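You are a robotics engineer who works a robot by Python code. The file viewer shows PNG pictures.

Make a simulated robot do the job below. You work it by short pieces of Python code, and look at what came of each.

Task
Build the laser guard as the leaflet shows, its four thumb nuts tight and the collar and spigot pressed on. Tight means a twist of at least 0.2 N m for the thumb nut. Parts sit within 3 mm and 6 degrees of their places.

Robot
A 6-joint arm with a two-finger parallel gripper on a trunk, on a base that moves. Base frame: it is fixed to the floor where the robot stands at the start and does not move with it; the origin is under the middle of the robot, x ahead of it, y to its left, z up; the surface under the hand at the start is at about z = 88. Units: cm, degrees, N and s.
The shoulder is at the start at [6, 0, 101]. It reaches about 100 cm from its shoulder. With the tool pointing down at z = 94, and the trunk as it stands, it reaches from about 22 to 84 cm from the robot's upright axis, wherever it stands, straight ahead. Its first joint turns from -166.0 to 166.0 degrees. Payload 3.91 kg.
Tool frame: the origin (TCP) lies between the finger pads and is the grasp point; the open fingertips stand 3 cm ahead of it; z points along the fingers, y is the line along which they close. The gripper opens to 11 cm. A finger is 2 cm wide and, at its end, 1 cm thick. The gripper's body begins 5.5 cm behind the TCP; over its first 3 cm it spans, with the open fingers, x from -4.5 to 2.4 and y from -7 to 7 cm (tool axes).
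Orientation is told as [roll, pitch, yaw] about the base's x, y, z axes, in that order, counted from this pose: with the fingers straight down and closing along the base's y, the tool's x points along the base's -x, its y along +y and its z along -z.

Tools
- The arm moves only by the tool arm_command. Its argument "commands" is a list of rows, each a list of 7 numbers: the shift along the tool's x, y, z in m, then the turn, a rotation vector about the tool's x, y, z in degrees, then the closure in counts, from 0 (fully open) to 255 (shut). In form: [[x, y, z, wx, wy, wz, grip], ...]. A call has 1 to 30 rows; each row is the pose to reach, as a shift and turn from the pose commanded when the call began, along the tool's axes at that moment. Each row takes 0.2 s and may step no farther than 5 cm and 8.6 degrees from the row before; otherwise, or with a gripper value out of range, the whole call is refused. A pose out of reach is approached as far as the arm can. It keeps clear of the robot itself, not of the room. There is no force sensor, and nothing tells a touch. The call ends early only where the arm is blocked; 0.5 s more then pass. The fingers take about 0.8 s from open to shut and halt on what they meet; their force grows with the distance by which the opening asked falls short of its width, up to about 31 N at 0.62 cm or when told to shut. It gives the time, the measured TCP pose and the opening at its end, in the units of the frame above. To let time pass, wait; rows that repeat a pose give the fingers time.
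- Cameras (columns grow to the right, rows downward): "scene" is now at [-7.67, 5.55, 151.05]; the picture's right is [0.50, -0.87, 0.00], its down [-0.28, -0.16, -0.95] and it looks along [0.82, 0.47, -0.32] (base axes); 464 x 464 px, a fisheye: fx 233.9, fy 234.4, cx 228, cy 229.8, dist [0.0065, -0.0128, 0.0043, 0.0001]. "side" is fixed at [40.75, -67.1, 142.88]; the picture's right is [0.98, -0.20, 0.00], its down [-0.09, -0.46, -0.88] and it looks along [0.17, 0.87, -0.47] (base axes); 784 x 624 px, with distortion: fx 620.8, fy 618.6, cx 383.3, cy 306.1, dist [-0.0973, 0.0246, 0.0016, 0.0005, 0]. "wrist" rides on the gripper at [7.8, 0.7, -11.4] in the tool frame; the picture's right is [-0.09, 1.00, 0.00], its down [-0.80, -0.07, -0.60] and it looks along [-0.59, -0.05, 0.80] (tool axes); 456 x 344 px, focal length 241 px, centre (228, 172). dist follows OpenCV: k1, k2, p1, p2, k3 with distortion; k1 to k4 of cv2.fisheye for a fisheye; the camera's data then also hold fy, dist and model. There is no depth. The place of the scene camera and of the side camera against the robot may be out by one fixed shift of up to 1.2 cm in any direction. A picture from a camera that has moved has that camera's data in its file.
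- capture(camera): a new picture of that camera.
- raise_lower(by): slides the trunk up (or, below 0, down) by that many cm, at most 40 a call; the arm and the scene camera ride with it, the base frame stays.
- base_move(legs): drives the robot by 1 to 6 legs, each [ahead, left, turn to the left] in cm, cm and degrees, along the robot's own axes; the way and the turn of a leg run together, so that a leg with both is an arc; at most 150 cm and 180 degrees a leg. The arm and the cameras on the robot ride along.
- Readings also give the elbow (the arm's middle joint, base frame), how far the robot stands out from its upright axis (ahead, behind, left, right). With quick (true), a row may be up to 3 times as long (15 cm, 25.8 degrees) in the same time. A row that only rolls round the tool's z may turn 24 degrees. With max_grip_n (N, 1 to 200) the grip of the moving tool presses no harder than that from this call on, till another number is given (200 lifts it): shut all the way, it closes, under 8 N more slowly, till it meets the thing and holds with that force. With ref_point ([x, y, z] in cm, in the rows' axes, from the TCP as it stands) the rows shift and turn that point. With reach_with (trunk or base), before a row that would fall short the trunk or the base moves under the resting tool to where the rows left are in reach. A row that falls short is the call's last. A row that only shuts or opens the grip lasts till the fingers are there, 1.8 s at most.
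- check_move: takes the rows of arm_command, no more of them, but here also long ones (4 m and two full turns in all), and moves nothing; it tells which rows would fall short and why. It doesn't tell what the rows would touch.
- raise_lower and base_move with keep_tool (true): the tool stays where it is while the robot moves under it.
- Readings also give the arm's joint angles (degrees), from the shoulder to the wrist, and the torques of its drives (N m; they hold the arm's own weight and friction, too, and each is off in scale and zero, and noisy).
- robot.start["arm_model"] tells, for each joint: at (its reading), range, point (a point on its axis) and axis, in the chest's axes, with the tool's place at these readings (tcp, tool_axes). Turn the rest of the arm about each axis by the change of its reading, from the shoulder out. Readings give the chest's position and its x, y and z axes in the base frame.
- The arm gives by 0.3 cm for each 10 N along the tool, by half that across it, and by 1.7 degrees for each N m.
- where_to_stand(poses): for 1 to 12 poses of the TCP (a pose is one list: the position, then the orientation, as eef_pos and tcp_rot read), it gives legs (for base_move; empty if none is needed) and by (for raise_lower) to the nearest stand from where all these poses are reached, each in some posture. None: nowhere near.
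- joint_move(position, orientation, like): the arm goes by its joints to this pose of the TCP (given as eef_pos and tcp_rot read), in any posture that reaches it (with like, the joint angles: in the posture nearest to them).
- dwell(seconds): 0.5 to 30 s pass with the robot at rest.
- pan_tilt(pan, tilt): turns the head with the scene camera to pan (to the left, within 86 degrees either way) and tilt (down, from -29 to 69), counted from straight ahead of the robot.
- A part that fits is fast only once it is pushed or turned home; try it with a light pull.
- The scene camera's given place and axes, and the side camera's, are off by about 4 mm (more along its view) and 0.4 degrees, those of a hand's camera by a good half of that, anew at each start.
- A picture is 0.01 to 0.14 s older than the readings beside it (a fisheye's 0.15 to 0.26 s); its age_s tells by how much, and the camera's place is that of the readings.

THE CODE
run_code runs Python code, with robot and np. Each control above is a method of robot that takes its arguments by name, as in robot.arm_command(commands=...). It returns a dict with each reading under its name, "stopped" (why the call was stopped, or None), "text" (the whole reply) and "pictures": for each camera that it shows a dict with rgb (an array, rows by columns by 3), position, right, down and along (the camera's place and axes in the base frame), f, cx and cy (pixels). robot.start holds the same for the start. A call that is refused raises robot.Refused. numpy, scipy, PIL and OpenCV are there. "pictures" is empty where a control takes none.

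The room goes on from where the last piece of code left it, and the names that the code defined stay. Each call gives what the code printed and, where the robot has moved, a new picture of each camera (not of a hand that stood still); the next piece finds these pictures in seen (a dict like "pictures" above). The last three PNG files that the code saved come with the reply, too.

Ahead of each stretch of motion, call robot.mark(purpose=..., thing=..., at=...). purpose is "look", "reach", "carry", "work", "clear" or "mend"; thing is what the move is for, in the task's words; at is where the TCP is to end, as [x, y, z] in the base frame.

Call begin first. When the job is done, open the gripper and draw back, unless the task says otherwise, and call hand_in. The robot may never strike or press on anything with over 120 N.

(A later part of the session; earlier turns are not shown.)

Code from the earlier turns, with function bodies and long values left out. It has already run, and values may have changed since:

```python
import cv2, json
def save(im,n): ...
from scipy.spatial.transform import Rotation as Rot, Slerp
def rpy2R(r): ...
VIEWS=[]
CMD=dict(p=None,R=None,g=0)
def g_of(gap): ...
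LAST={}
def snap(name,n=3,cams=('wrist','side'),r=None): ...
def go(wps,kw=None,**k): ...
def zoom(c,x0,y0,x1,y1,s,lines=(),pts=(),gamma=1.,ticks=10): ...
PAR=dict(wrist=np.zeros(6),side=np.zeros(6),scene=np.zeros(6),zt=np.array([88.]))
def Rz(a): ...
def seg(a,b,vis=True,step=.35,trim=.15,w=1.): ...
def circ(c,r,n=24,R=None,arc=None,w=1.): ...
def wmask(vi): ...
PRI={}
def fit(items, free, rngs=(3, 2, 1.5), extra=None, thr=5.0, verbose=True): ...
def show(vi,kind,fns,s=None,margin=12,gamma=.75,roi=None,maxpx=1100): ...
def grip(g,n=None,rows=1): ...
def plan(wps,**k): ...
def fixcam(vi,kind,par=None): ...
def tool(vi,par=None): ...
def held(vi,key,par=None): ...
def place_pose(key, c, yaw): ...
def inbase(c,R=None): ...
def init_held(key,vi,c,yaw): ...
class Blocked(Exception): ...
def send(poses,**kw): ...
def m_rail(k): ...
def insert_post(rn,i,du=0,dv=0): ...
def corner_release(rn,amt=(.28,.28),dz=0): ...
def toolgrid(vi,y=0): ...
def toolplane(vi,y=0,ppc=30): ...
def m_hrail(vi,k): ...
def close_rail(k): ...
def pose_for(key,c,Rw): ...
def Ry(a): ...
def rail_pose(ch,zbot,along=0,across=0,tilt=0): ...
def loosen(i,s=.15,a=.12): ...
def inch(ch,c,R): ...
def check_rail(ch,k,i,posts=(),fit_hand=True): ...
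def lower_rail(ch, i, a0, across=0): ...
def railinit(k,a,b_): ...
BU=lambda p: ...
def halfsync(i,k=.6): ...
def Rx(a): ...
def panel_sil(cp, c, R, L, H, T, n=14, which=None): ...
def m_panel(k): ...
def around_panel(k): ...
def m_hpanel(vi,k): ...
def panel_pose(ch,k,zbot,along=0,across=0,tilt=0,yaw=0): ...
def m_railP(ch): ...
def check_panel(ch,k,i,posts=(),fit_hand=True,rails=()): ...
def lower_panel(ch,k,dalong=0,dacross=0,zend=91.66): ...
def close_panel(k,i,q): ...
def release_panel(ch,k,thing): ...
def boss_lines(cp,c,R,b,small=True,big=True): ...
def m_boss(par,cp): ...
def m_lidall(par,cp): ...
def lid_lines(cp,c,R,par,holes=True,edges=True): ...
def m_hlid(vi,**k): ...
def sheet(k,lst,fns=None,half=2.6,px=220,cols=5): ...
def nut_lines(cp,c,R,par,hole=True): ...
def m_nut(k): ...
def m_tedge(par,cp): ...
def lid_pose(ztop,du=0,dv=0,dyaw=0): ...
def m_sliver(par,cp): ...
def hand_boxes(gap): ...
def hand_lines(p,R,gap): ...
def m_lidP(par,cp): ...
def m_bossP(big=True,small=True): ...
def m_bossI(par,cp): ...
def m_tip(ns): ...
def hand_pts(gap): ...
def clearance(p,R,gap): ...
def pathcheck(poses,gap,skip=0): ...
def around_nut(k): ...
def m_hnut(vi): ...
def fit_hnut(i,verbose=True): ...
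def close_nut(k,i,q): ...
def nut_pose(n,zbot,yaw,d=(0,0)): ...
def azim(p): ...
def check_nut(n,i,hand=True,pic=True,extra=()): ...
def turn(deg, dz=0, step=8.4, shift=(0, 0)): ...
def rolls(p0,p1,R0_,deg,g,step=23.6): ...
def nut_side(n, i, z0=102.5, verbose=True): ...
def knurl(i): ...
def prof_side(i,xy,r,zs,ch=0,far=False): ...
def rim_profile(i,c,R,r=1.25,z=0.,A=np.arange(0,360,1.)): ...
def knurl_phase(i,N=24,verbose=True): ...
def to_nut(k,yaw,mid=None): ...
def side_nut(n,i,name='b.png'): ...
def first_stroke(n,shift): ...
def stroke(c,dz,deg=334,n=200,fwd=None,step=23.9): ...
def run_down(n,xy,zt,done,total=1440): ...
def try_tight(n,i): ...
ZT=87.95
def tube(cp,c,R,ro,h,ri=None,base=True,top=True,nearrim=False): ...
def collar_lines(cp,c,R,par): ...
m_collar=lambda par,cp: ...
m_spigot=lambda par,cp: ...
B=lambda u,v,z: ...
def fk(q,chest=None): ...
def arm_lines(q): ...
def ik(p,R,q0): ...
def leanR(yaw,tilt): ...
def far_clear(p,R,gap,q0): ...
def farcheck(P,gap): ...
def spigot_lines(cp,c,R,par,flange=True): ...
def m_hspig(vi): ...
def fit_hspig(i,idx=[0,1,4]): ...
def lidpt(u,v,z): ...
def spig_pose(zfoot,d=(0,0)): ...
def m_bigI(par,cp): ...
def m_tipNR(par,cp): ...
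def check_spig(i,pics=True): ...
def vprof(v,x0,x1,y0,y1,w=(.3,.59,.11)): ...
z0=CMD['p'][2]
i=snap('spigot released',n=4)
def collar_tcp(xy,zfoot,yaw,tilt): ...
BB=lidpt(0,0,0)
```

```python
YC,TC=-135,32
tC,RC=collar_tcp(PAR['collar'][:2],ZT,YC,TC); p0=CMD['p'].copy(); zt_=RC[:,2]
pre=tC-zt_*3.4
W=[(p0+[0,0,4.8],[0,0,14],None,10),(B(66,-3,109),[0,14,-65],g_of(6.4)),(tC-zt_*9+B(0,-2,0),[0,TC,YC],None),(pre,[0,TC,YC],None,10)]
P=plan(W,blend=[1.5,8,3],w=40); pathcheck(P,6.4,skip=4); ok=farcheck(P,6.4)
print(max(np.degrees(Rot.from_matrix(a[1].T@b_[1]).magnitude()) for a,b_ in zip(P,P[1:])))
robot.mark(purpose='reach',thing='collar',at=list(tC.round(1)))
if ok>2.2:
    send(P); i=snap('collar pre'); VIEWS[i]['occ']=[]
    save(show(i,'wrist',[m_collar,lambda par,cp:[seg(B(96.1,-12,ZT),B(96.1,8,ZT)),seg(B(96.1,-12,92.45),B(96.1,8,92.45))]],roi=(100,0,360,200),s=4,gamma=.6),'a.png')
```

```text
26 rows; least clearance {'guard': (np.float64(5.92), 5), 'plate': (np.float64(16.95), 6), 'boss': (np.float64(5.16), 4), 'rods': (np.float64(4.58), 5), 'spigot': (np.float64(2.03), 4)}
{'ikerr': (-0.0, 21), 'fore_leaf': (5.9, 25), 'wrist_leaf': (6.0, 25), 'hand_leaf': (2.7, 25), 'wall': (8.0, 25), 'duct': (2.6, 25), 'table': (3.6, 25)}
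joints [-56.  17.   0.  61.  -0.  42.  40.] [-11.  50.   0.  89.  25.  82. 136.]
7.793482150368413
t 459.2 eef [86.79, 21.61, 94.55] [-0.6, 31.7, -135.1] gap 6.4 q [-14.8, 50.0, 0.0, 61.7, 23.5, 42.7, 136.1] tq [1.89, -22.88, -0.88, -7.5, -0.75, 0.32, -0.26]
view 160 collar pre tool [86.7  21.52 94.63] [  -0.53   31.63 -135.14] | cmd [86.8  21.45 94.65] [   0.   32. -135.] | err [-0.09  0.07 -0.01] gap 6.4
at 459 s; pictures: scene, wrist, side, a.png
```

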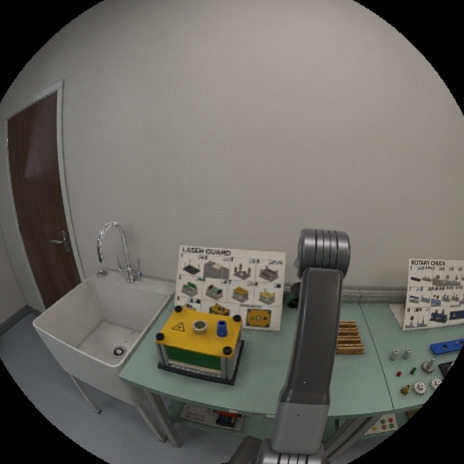

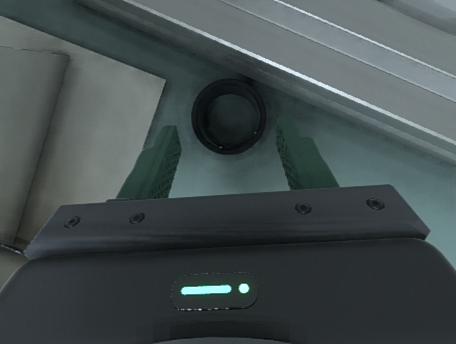

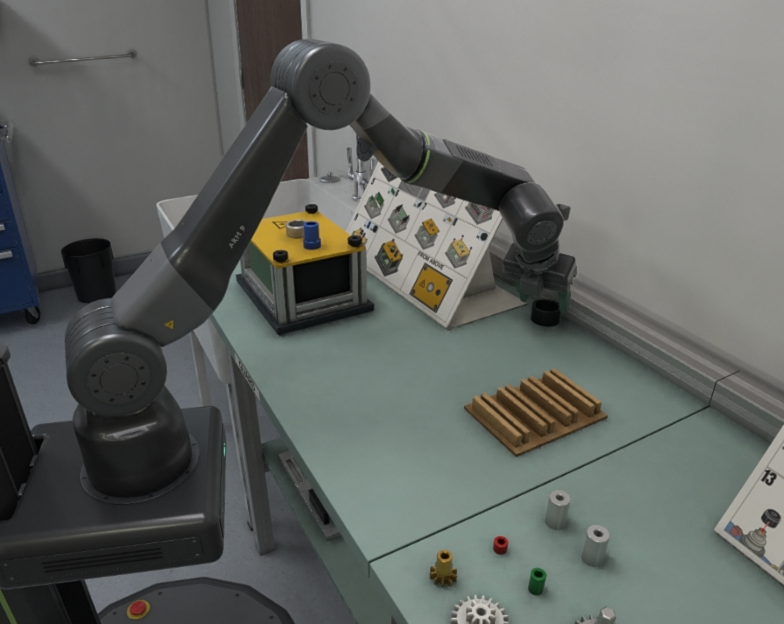

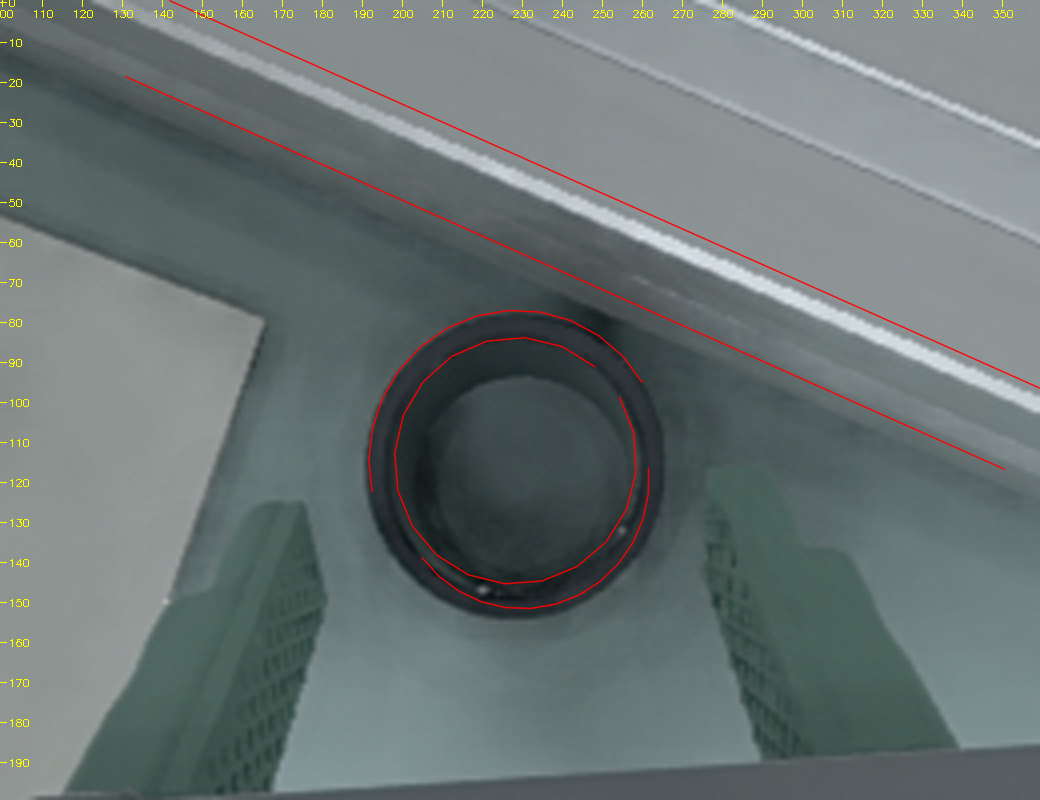

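```python
def m_ctop(par,cp):
    x,y,ro,ri,h=par['collar']; return [circ([x,y,ZT+h-.05],ro,36)]
PRI['collar']=(PAR['collar'].copy(),np.array([.3,.3,.1,.1,.03]))
fit([(i,'wrist',m_ctop)],dict(collar=[0,1,2]),rngs=(3,2,1.5),thr=3)
halfsync(i,.5)
tC,RC=collar_tcp(PAR['collar'][:2],ZT,YC,TC); tC=tC+Rz(YC)@[.15,0,0]
P=plan([(tC,[0,TC,YC],g_of(6.2),4)]); farcheck(P,6.2)
send(P); i=snap('collar around'); VIEWS[i]['occ']=[]
PAR['collar0']=PAR['collar'].copy()
m=wmask(i).copy(); cv2.ellipse(m,(228,135),(44,52),0,0,360,1,-1); VIEWS[i]['mask']=m
fit([(i,'wrist',m_ctop)],dict(collar=[0,1]),rngs=(3,2,1.5),thr=3)
q=(np.r_[PAR['collar'][:2],ZT+1.95]-tool(i)[0])@tool(i)[1]; print('collar axis in the tool',q)
save(show(i,'wrist',[m_ctop],roi=(130,40,330,200),s=5,gamma=.6),'a.png')
```

```text
collar [88.802 23.485  2.699  2.165  2.92 ] sd [0.008 0.007 0.005]
160w:35/0.07
{'ikerr': (-0.0, 0), 'fore_leaf': (3.5, 4), 'wrist_leaf': (3.6, 4), 'hand_leaf': (2.8, 0), 'wall': (6.6, 4), 'duct': (1.3, 4), 'table': (0.7, 4)}
joints [-16.  51.   0.  60.  23.  40. 136.] [-15.  54.   0.  61.  24.  42. 136.]
t 460.8 eef [87.75, 22.63, 91.48] [0.0, 32.2, -135.4] gap 6.2 q [-15.6, 53.5, 0.0, 60.5, 23.9, 39.6, 136.1] tq [2.28, -23.98, -0.82, -6.86, -0.63, 0.28, -0.29]
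view 161 collar around tool [87.77 22.62 91.54] [  -0.     32.15 -135.5 ] | cmd [87.87 22.55 91.77] [   0.   32. -135.] | err [-0.11  0.06 -0.22] gap 6.2
collar [88.788 23.565  2.699  2.165  2.92 ] sd [0.008 0.007]
161w:29/0.14
collar axis in the tool [0.30436079 0.03991571 2.13252062]
at 461 s; pictures: scene, wrist, side, a.png
```

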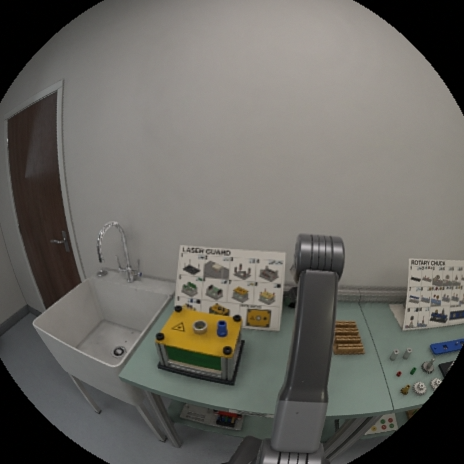

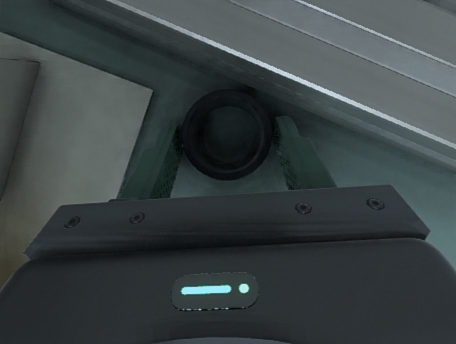

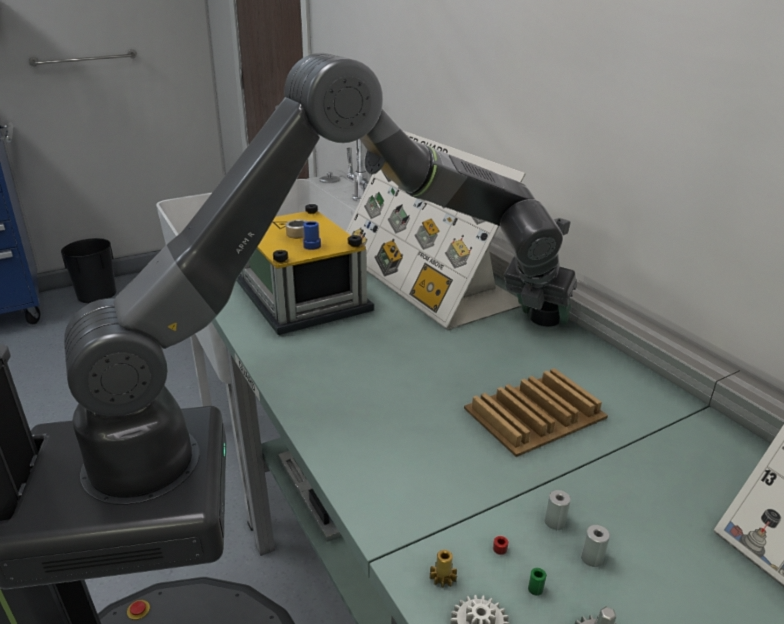

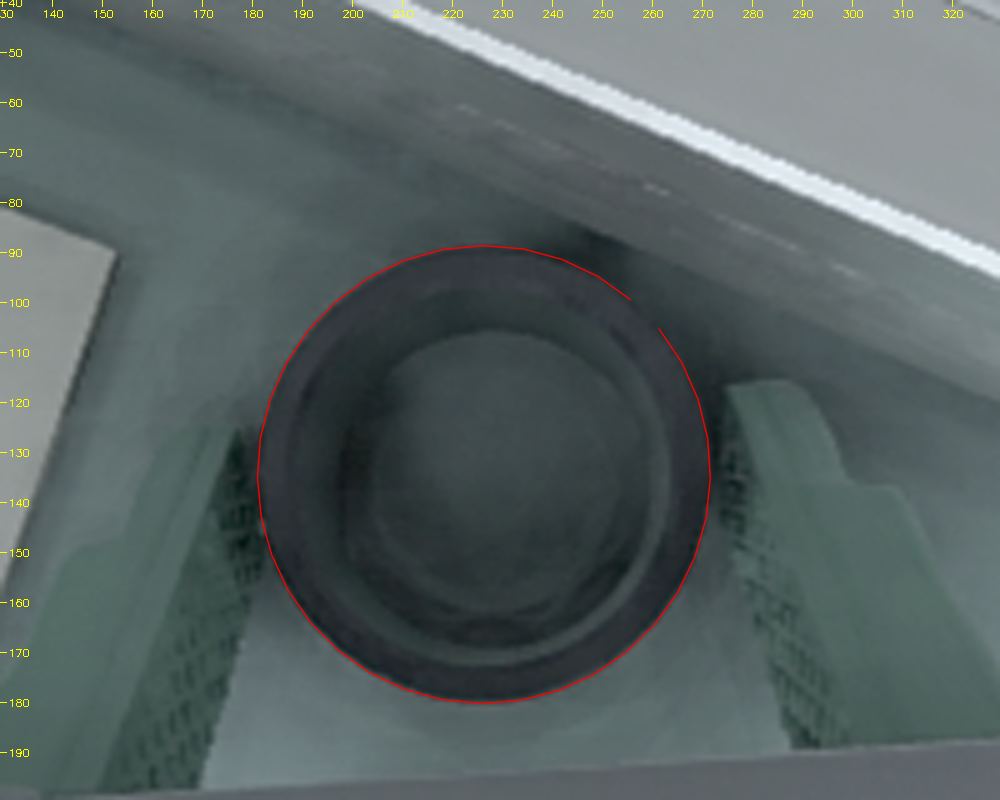

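```python
grip(255,n=200); j=snap('collar gripped')
init_held('h_col',i,np.r_[PAR['collar'][:2],ZT],YC); PAR['h_col'][1]=0; print(PAR['h_col'])
def m_hcol(vi,inner=True):
    def f(par,cp):
        c,R=held(vi,'h_col',par); ro,ri,h=par['collar'][2:]
        return [circ(c+R[:,2]*(h-.05),ro,40,R)]+([circ(c+R[:,2]*.1,par['cin'][0],24,R)] if inner else [])
    return f
PAR['cin']=np.array([2.2])
def cmask(i,val):
    m=wmask(i).copy(); cv2.ellipse(m,(227,135),(48,51),0,0,360,val,-1)
    if val: m[112:175,:190]=0; m[108:175,263:]=0
    VIEWS[i]['mask']=m; VIEWS[i]['occ']=[]
PRI['h_col']=(PAR['h_col'].copy(),np.array([.15,.05,.08,.3,.4,1]))
cmask(j,1); fit([(j,'wrist',m_hcol(j,False))],dict(h_col=[0,1]),rngs=(3,2,1.5),thr=2)
YP=-85
def col_pose(zfoot,d=(0,0)): return place_pose('h_col',BB+[d[0],d[1],zfoot],YP)
pp,rr=col_pose(103.9); print(pp,rr); p0=CMD['p'].copy()
W=[(p0+[0,0,1.5]-zt_*1.5,None,None,6),(p0-zt_*9+B(0,-2,1),None,None,16),(B(67,2,110),[0,TC,-105],None),(pp+[0,0,3.3],rr,None),(pp,rr,None,5)]
P=plan(W,blend=[1,4,6,1.8]); ok=farcheck(P,5.4); pathcheck(P,5.4)
h=PAR['h_col']; F=np.array([inbase(p+R@h[:3]) for p,R,g in P]); near=np.hypot(F[:,0],F[:,1]+6.8)<4.9; print('foot near the spigot',F[near].round(1))
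if 5.1<LAST['r']['finger_gap']<5.5 and ok>2.2 and (not near.any() or F[near,2].min()>106.3):
    robot.mark(purpose='carry',thing='collar',at=list(pp.round(1)))
    send(P); i=snap('collar hover'); cmask(i,1)
    save(show(i,'wrist',[m_hcol(i),m_lidP,m_bigI],roi=(0,0,456,210),s=3,gamma=.6),'a.png')
    save(zoom(fixcam(i,'wrist'),170,80,285,190,9,gamma=.6),'b.png')
```

```text
t 461.8 eef [87.78, 22.63, 91.49] [0.0, 32.0, -135.4] gap 5.24 q [-15.6, 53.5, 0.0, 60.3, 23.6, 39.9, 136.3] tq [2.14, -23.6, -0.78, -7.06, -0.59, 0.26, -0.32]
view 162 collar gripped tool [87.85 22.57 91.61] [  -0.04   31.96 -135.41] | cmd [87.87 22.55 91.77] [   0.   32. -135.] | err [-0.02  0.01 -0.15] gap 5.24
[ -0.73299005   0.           3.78282188   0.13476134 -32.15321943  -0.48103534]
h_col [ -0.745   0.007   3.783   0.135 -32.153  -0.481] sd [0.007 0.012]
162w:25/0.21
[ 46.03763392  40.2283412  107.49916896] [ -0.00433551  32.15340407 -85.49531972]
{'ikerr': (-0.0, 11), 'fore_leaf': (4.0, 0), 'wrist_leaf': (4.1, 0), 'hand_leaf': (2.7, 1), 'wall': (6.8, 0), 'duct': (1.7, 0), 'table': (1.6, 0)}
joints [-51.  12.   0.  60.  23.  41. 112.] [-12.  53.   0.  95.  30.  61. 137.]
20 rows; least clearance {'guard': (np.float64(3.48), 19), 'plate': (np.float64(14.63), 19), 'boss': (np.float64(1.33), 19), 'rods': (np.float64(5.11), 13), 'spigot': (np.float64(2.04), 13)}
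foot near the spigot [[  2.8  -5.6 107. ]
 [  1.3  -2.5 107.1]]
t 467.0 eef [46.02, 40.42, 107.11] [0.2, 32.0, -85.5] gap 5.24 q [-51.5, 14.1, 0.0, 95.0, 27.9, 49.7, 123.0] tq [2.33, -8.89, -0.62, -7.78, -0.47, 0.39, -0.33]
view 163 collar hover tool [ 45.91  40.48 107.13] [  0.21  31.93 -85.59] | cmd [ 46.04  40.23 107.5 ] [ -0.    32.15 -85.5 ] | err [-0.13  0.26 -0.37] gap 5.24
at 467 s; pictures: scene, wrist, side, a.png, b.png
```

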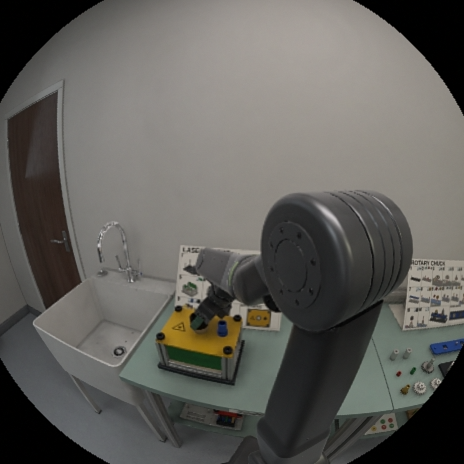

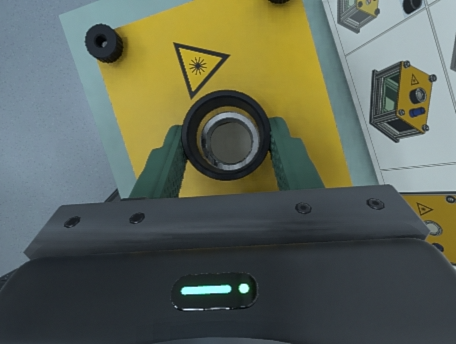

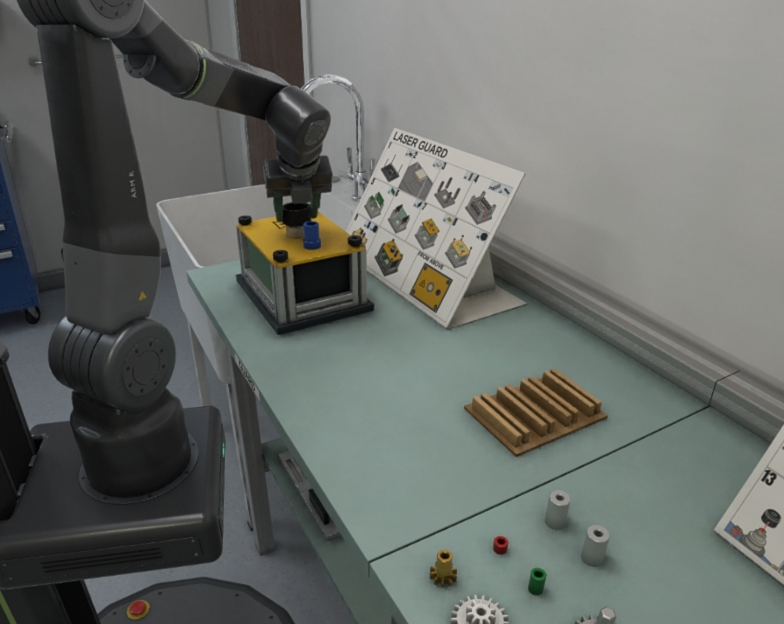

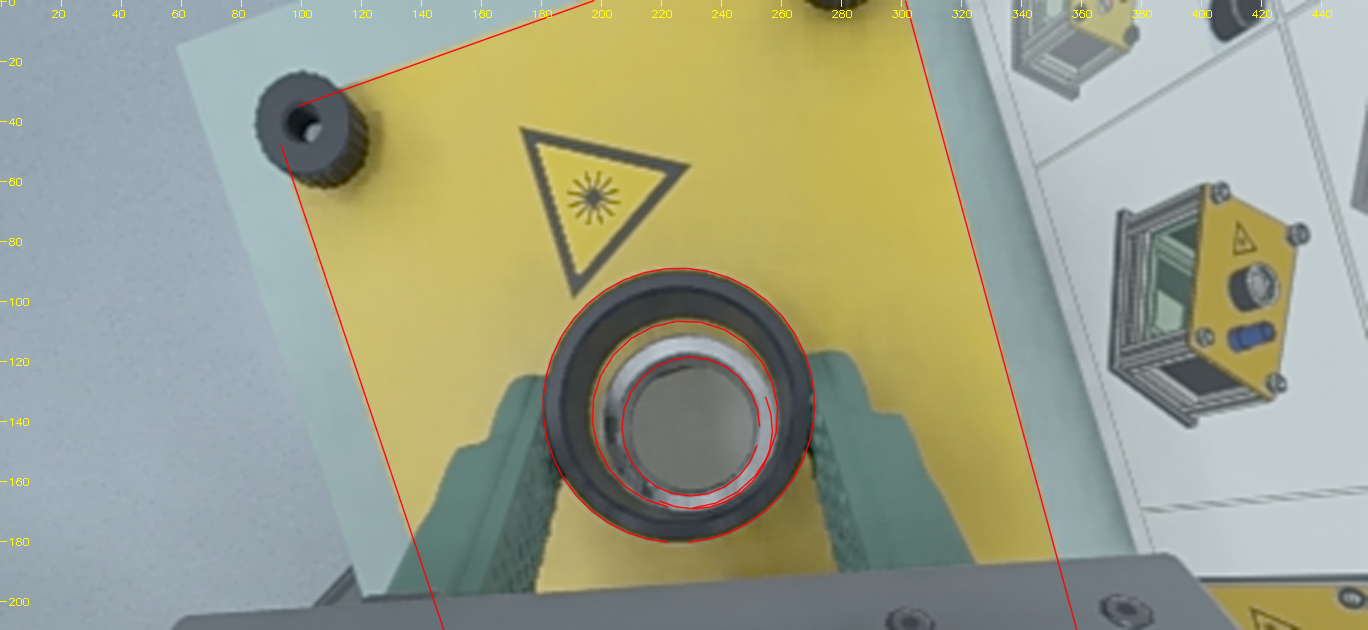

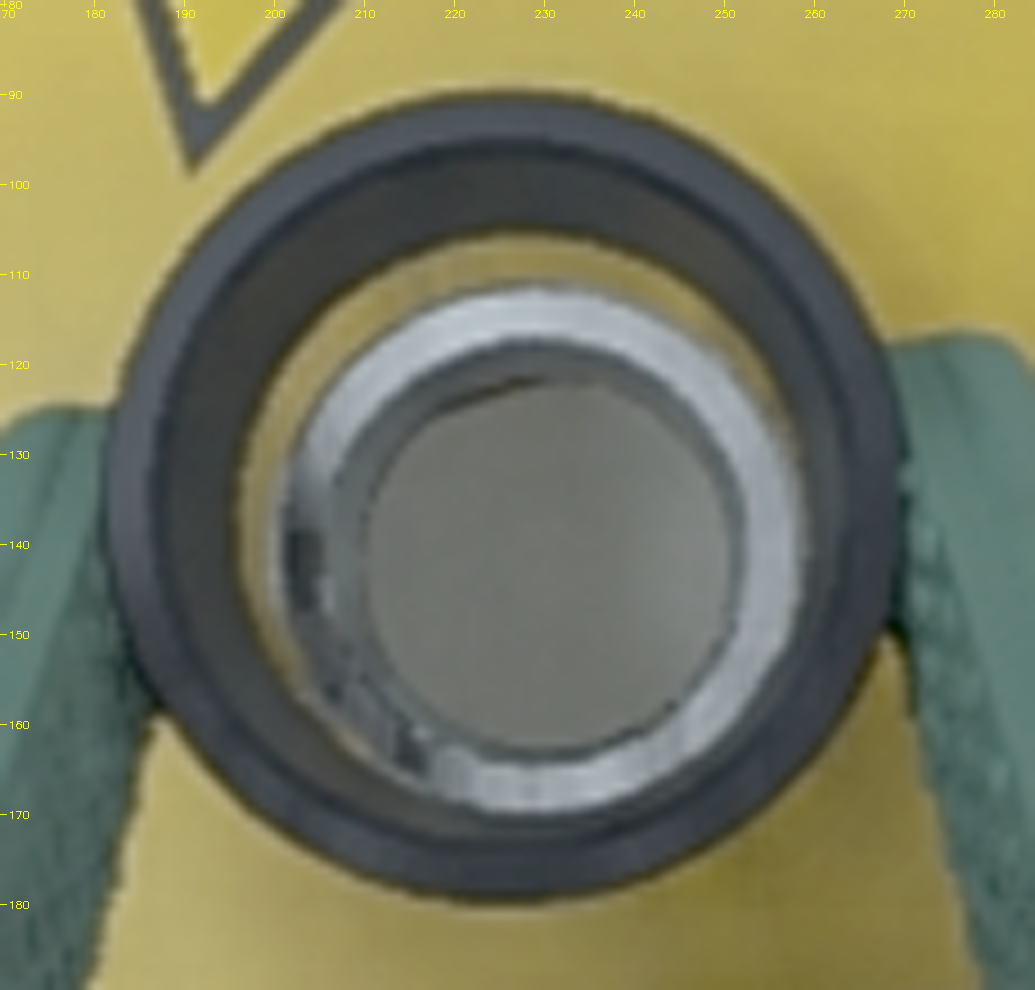

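```python
PAR['cin'][0]=2.27; PAR['collar'][2]=2.66
def m_bigT(par,cp):
    x,y,a,z=par['lidP']; b_=par['boss']; return [circ(np.array([x,y,z+b_[4]]),b_[3],30)]
def check_col(i,pics=True,hand=True):
    cmask(i,1)
    if hand: fit([(i,'wrist',m_hcol(i))],dict(h_col=[0,1,3,4],cin=None,collar=[2]) if hand=='all' else dict(h_col=[0,1]),rngs=(2,1.5,1),thr=3)
    m=wmask(i).copy(); cv2.ellipse(m,(227,135),(48,51),0,0,360,0,-1); cv2.circle(m,(228,138),29,1,-1); cv2.circle(m,(104,42),28,0,-1); VIEWS[i]['mask']=m
    fit([(i,'wrist',m_lidP),(i,'wrist',m_bigT)],loosen(i,.12,.08),rngs=(2.5,1.5,1),thr=3)
    c,R=held(i,'h_col'); print('foot off the boss',(c-BB).round(3),'lean',(np.degrees(R[:2,2])).round(2))
    if pics:
        save(show(i,'wrist',[m_hcol(i),m_bigT],roi=(170,80,285,190),s=8,gamma=.6),'a.png')
        cs=fixcam(i,'side'); save(zoom(cs,270,195,330,255,14,gamma=.6),'b.png')
    return c-BB
e=check_col(i,hand='all')
```

```text
h_col [ -0.749   0.002   3.783   0.224 -32.023  -0.481] sd [0.008 0.008 0.217 0.2  ]
cin [2.245] sd [0.007]
collar [88.788 23.565  2.685  2.165  2.92 ] sd [0.005]
163w:48/0.05
v163 [-0.007 -0.03  -0.108  0.025 -0.062 -0.02 ] sd [0.026 0.026 0.017 0.072 0.066 0.063]
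163w:30/0.09 163w:26/0.44
foot off the boss [ -0.103   0.218 103.418] lean [-0.16  0.06]
at 467 s; pictures: a.png, b.png
```

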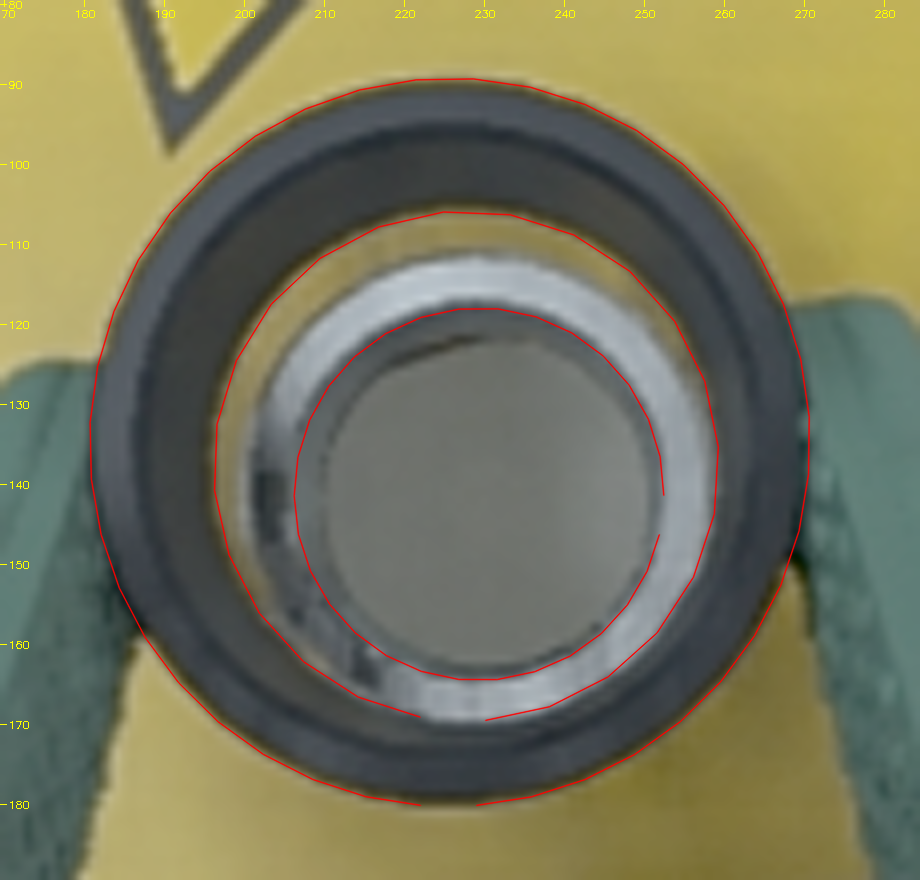

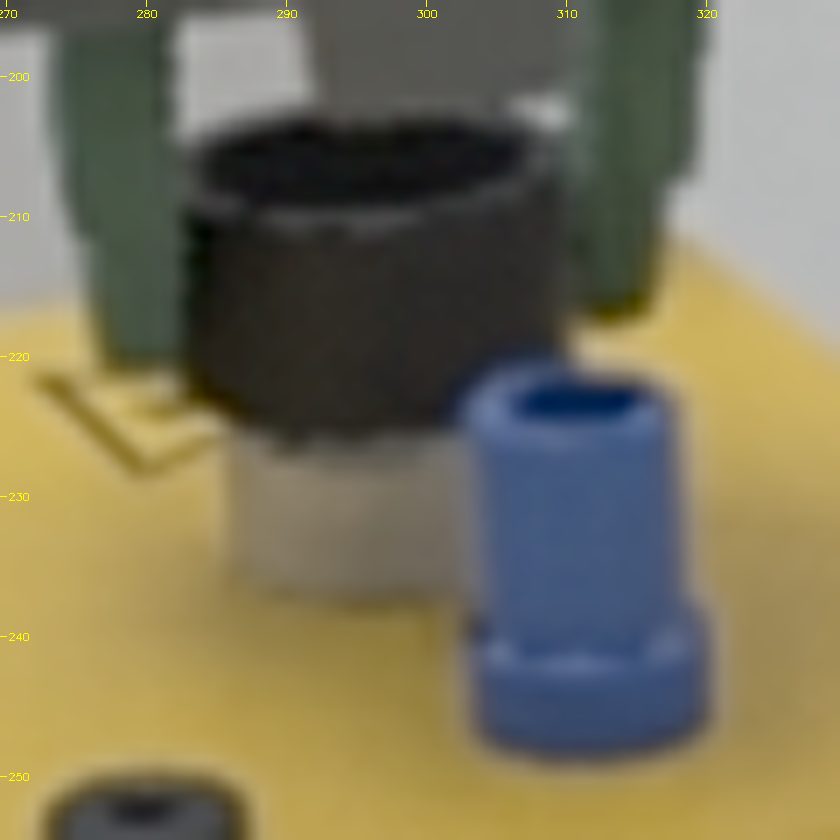

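```python
p0=CMD['p'].copy(); d=np.array([.09,-.19,0])
go([(p0+d+[0,0,-.05],None,None,1.),(p0+d+[0,0,-1.0],None,None,1.)],blend=.05)
i=snap('collar entered'); e=check_col(i)
```

```text
t 468.7 eef [46.07, 40.22, 106.27] [-0.1, 31.9, -85.7] gap 5.24 q [-50.9, 14.9, 0.0, 95.4, 28.9, 49.1, 121.4] tq [3.52, -8.35, -0.76, -8.36, -0.92, -0.16, -0.38]
view 164 collar entered tool [ 46.01  40.26 106.25] [ -0.2   31.93 -85.71] | cmd [ 46.13  40.04 106.5 ] [ -0.    32.15 -85.5 ] | err [-0.12  0.22 -0.25] gap 5.24
h_col [ -0.753   0.016   3.783   0.224 -32.023  -0.481] sd [0.006 0.009]
164w:39/0.16
v164 [ 0.079  0.033 -0.111  0.028 -0.028  0.014] sd [0.026 0.025 0.015 0.071 0.066 0.061]
164w:28/0.05 164w:26/0.62
foot off the boss [  0.06    0.049 102.527] lean [0.22 0.08]
at 469 s; pictures: scene, wrist, side, a.png, b.png
```

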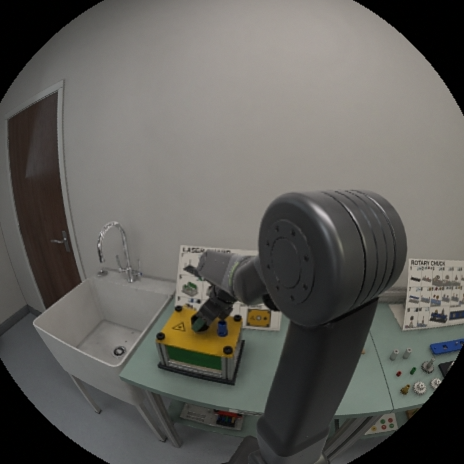

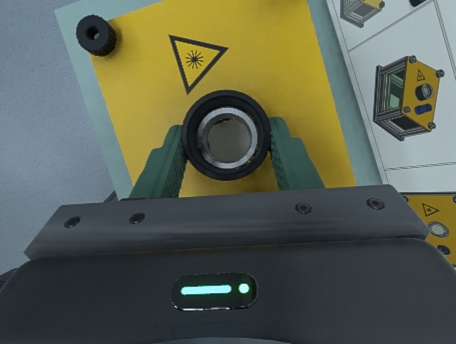

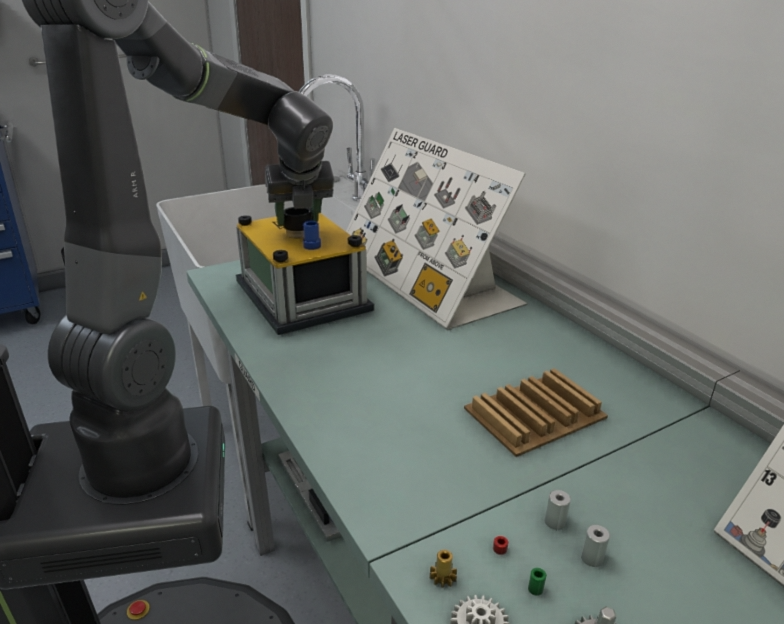

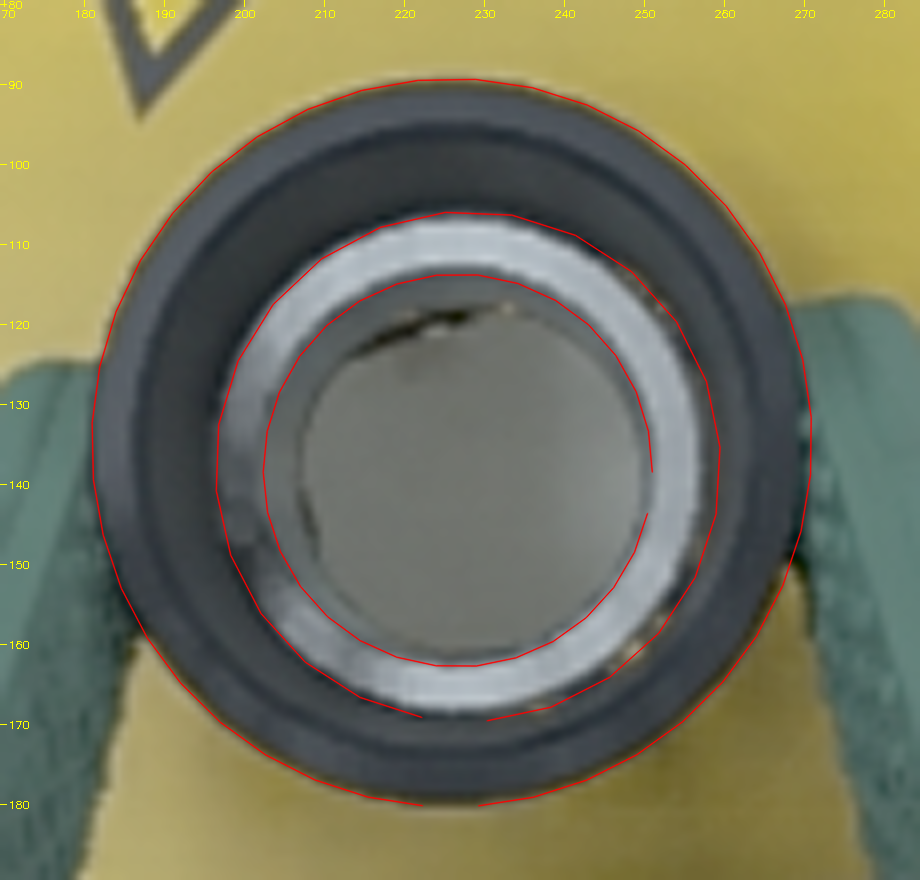

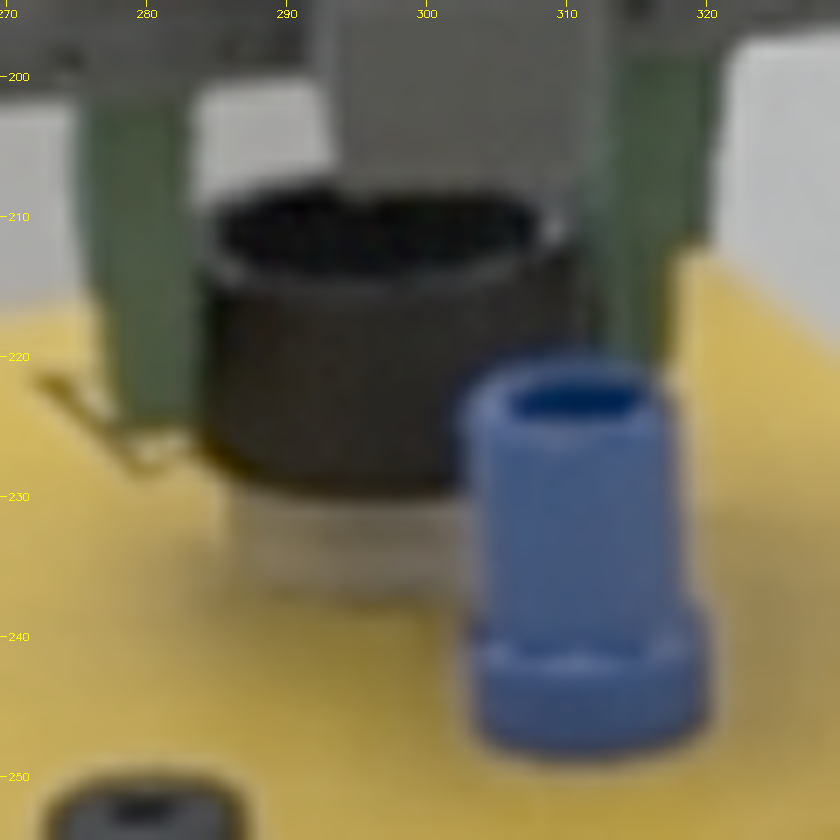

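```python
robot.mark(purpose='work',thing='collar',at=list((CMD['p']+[0,0,-1.8]).round(1)))
p0=CMD['p'].copy(); d=np.array([-.08,-.02,0])
try: go([(p0+d+[0,0,-.4],None,None,1.5),(p0+d+[0,0,-1.95],None,None,1.5)],blend=.1)
except Blocked as ex: print('blocked')
i=snap('collar down',n=4); e=check_col(i); print(np.arange(232,244),vprof(i,293,298,232,244),vprof(140,293,298,232,244))
```

```text
t 470.3 eef [45.94, 40.13, 104.67] [-0.1, 32.2, -85.5] gap 5.24 q [-50.8, 16.2, 0.0, 96.8, 30.3, 46.6, 119.3] tq [4.14, -3.74, -0.83, -1.5, -1.43, 0.46, -0.32]
view 165 collar down tool [ 46.1   40.14 104.61] [  0.07  32.21 -85.69] | cmd [ 46.05  40.02 104.55] [ -0.    32.15 -85.5 ] | err [0.05 0.12 0.06] gap 5.24
h_col [ -0.752  -0.003   3.783   0.224 -32.023  -0.481] sd [0.006 0.009]
165w:40/0.17
v165 [-0.044  0.117 -0.091  0.029 -0.016  0.071] sd [0.022 0.022 0.014 0.072 0.061 0.061]
165w:27/0.10 165w:20/0.21
foot off the boss [  0.017   0.032 100.92 ] lean [ 0.02 -0.21]
[232 233 234 235 236 237 238 239 240 241 242 243] [ 9.  9.  8.  8.  8.  6.  7. 33. 64. 67. 69. 72.] [ 84.  80.  79.  78.  75.  68.  78. 113. 119. 122. 125. 127.]
at 470 s; pictures: scene, wrist, side, a.png, b.png
```

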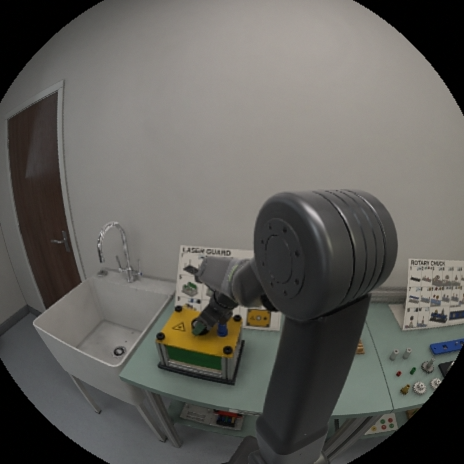

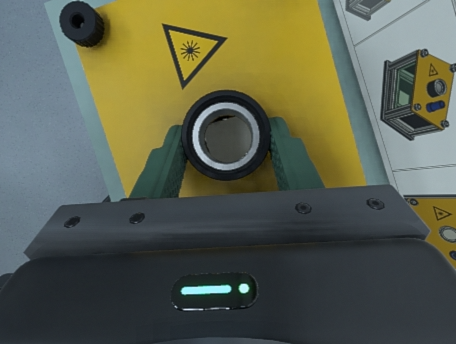

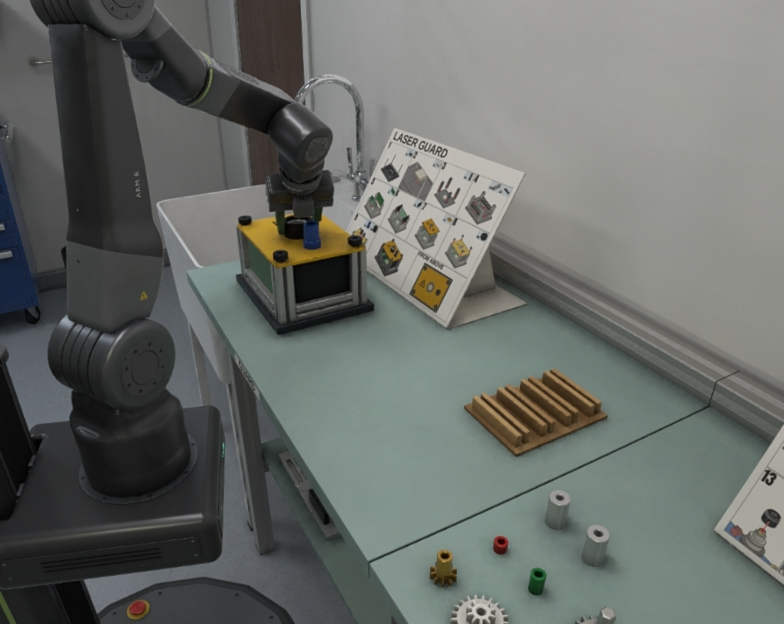

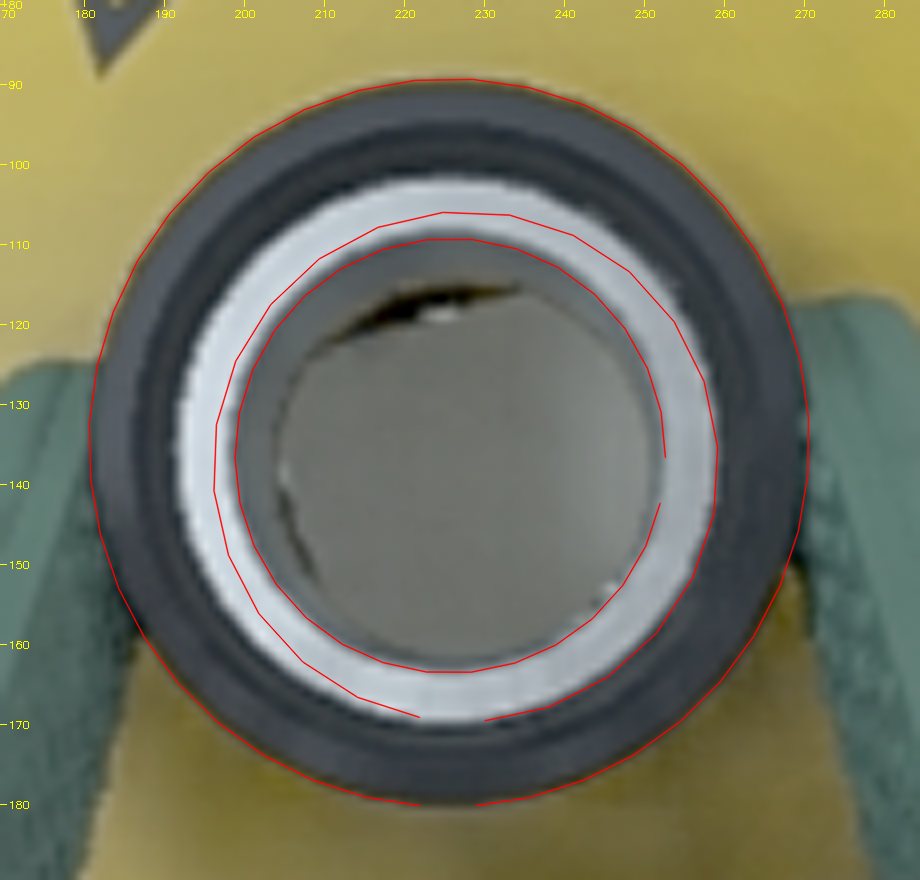

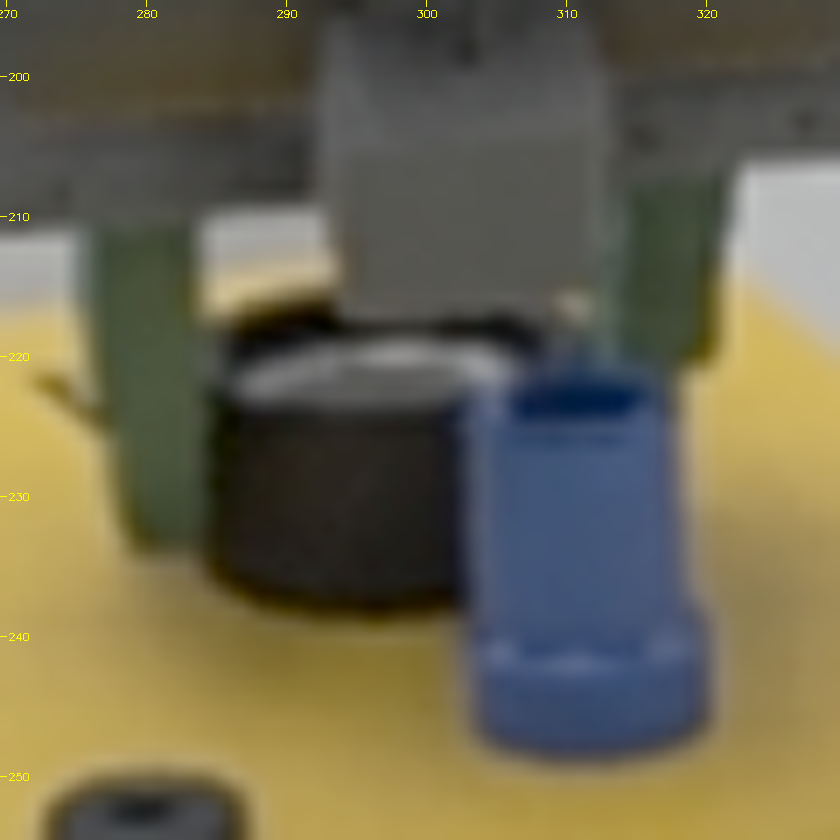

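```python
i=snap('col_pre_press')
from PIL import Image
import cv2
S=VIEWS[i]['pics']['side']['rgb']; W=VIEWS[i]['pics']['wrist']['rgb']
a=cv2.resize(S[180:290,240:370],None,fx=7,fy=7,interpolation=cv2.INTER_CUBIC)
Image.fromarray(a).save('a_side.png')
Image.fromarray(cv2.resize(W,None,fx=2,fy=2,interpolation=cv2.INTER_CUBIC)).save('a_wr.png')
```

```text
view 166 col_pre_press tool [ 46.09  40.14 104.61] [  0.07  32.21 -85.69] | cmd [ 46.05  40.02 104.55] [ -0.    32.15 -85.5 ] | err [0.05 0.12 0.06] gap 5.24
at 470 s; pictures: a_side.png, a_wr.png
```

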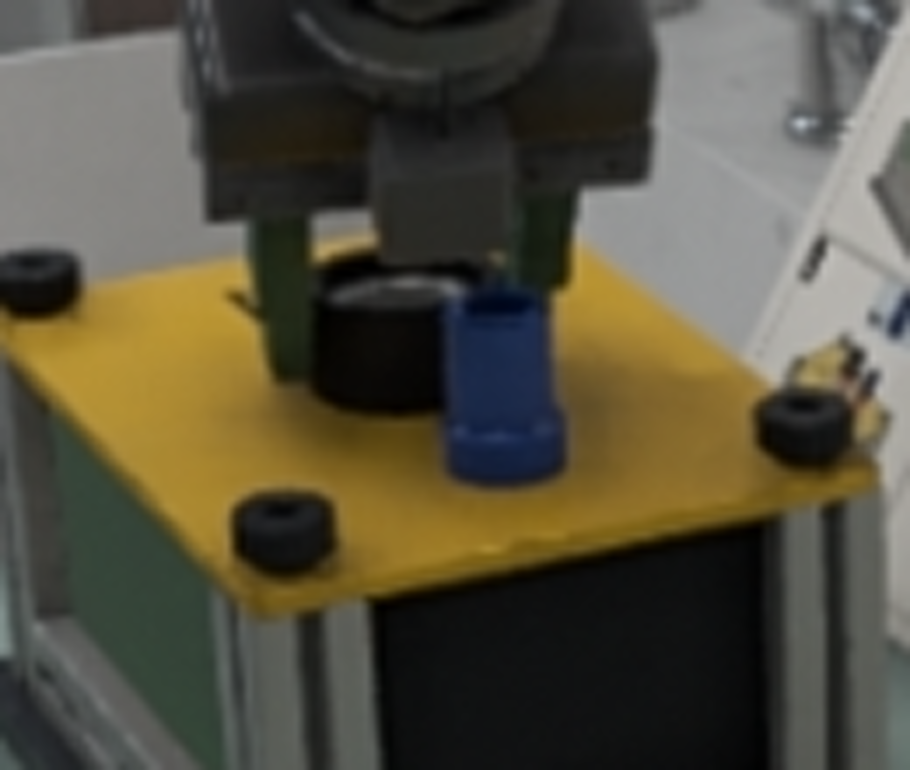

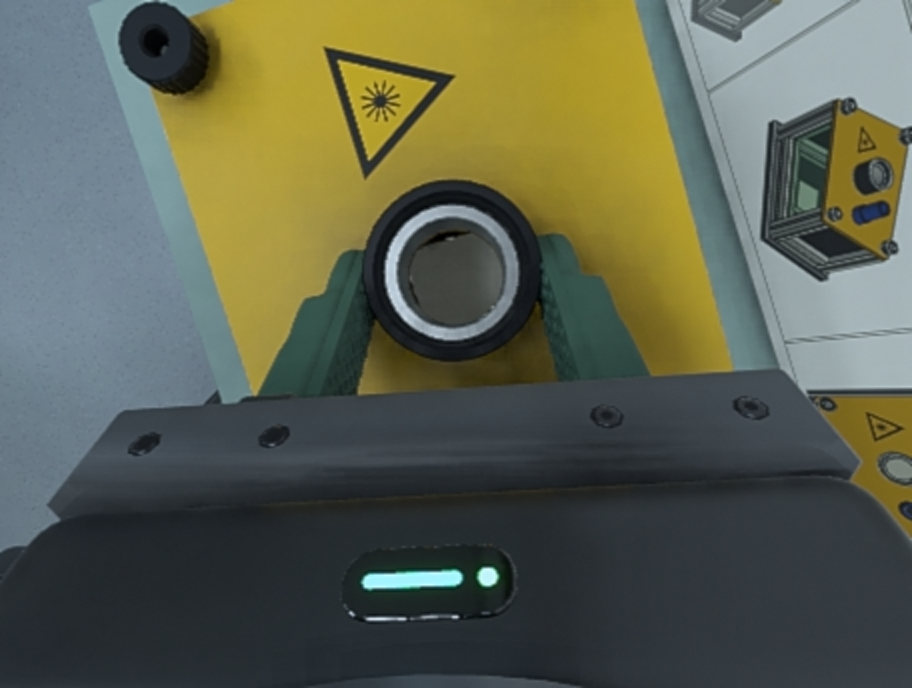

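```python
robot.mark(purpose='work',thing='collar',at=[46.04,40.2,103.5])
try:
    r=go([([46.04,40.22,103.5],None,None)],v=1.2)
except Blocked as e:
    print('blocked',e)
i=snap('col_press')
print(vprof(i,293,298,232,244)); print(vprof(i,310,314,240,254))
check_col(i)
```

```text
t 471.5 eef [45.94, 40.1, 104.62] [0.4, 33.1, -85.6] gap 5.26 q [-50.5, 16.3, 0.0, 97.0, 31.5, 45.9, 118.1] tq [3.93, 6.5, -0.71, 9.19, -2.0, 1.31, -0.43]
view 167 col_press tool [ 45.93  40.15 104.64] [  0.4   33.   -85.41] | cmd [ 46.04  40.22 103.5 ] [ -0.    32.15 -85.5 ] | err [-0.11 -0.07  1.14] gap 5.26
[ 9.  8.  8.  7.  7.  6.  7. 31. 60. 63. 66. 69.]
[ 34.  36.  49.  39.  32.  31.  30.  29.  27.  49.  87.  97. 101. 104.]
h_col [ -0.737  -0.005   3.783   0.224 -32.023  -0.481] sd [0.006 0.009]
167w:40/0.21
v167 [ 0.116  0.074 -0.165  0.047 -0.006 -0.002] sd [0.022 0.022 0.013 0.072 0.062 0.059]
167w:29/0.06 167w:20/0.22
foot off the boss [  0.016   0.073 100.906] lean [-0.18 -1.04]
at 472 s; pictures: scene, wrist, side, a.png, b.png
```

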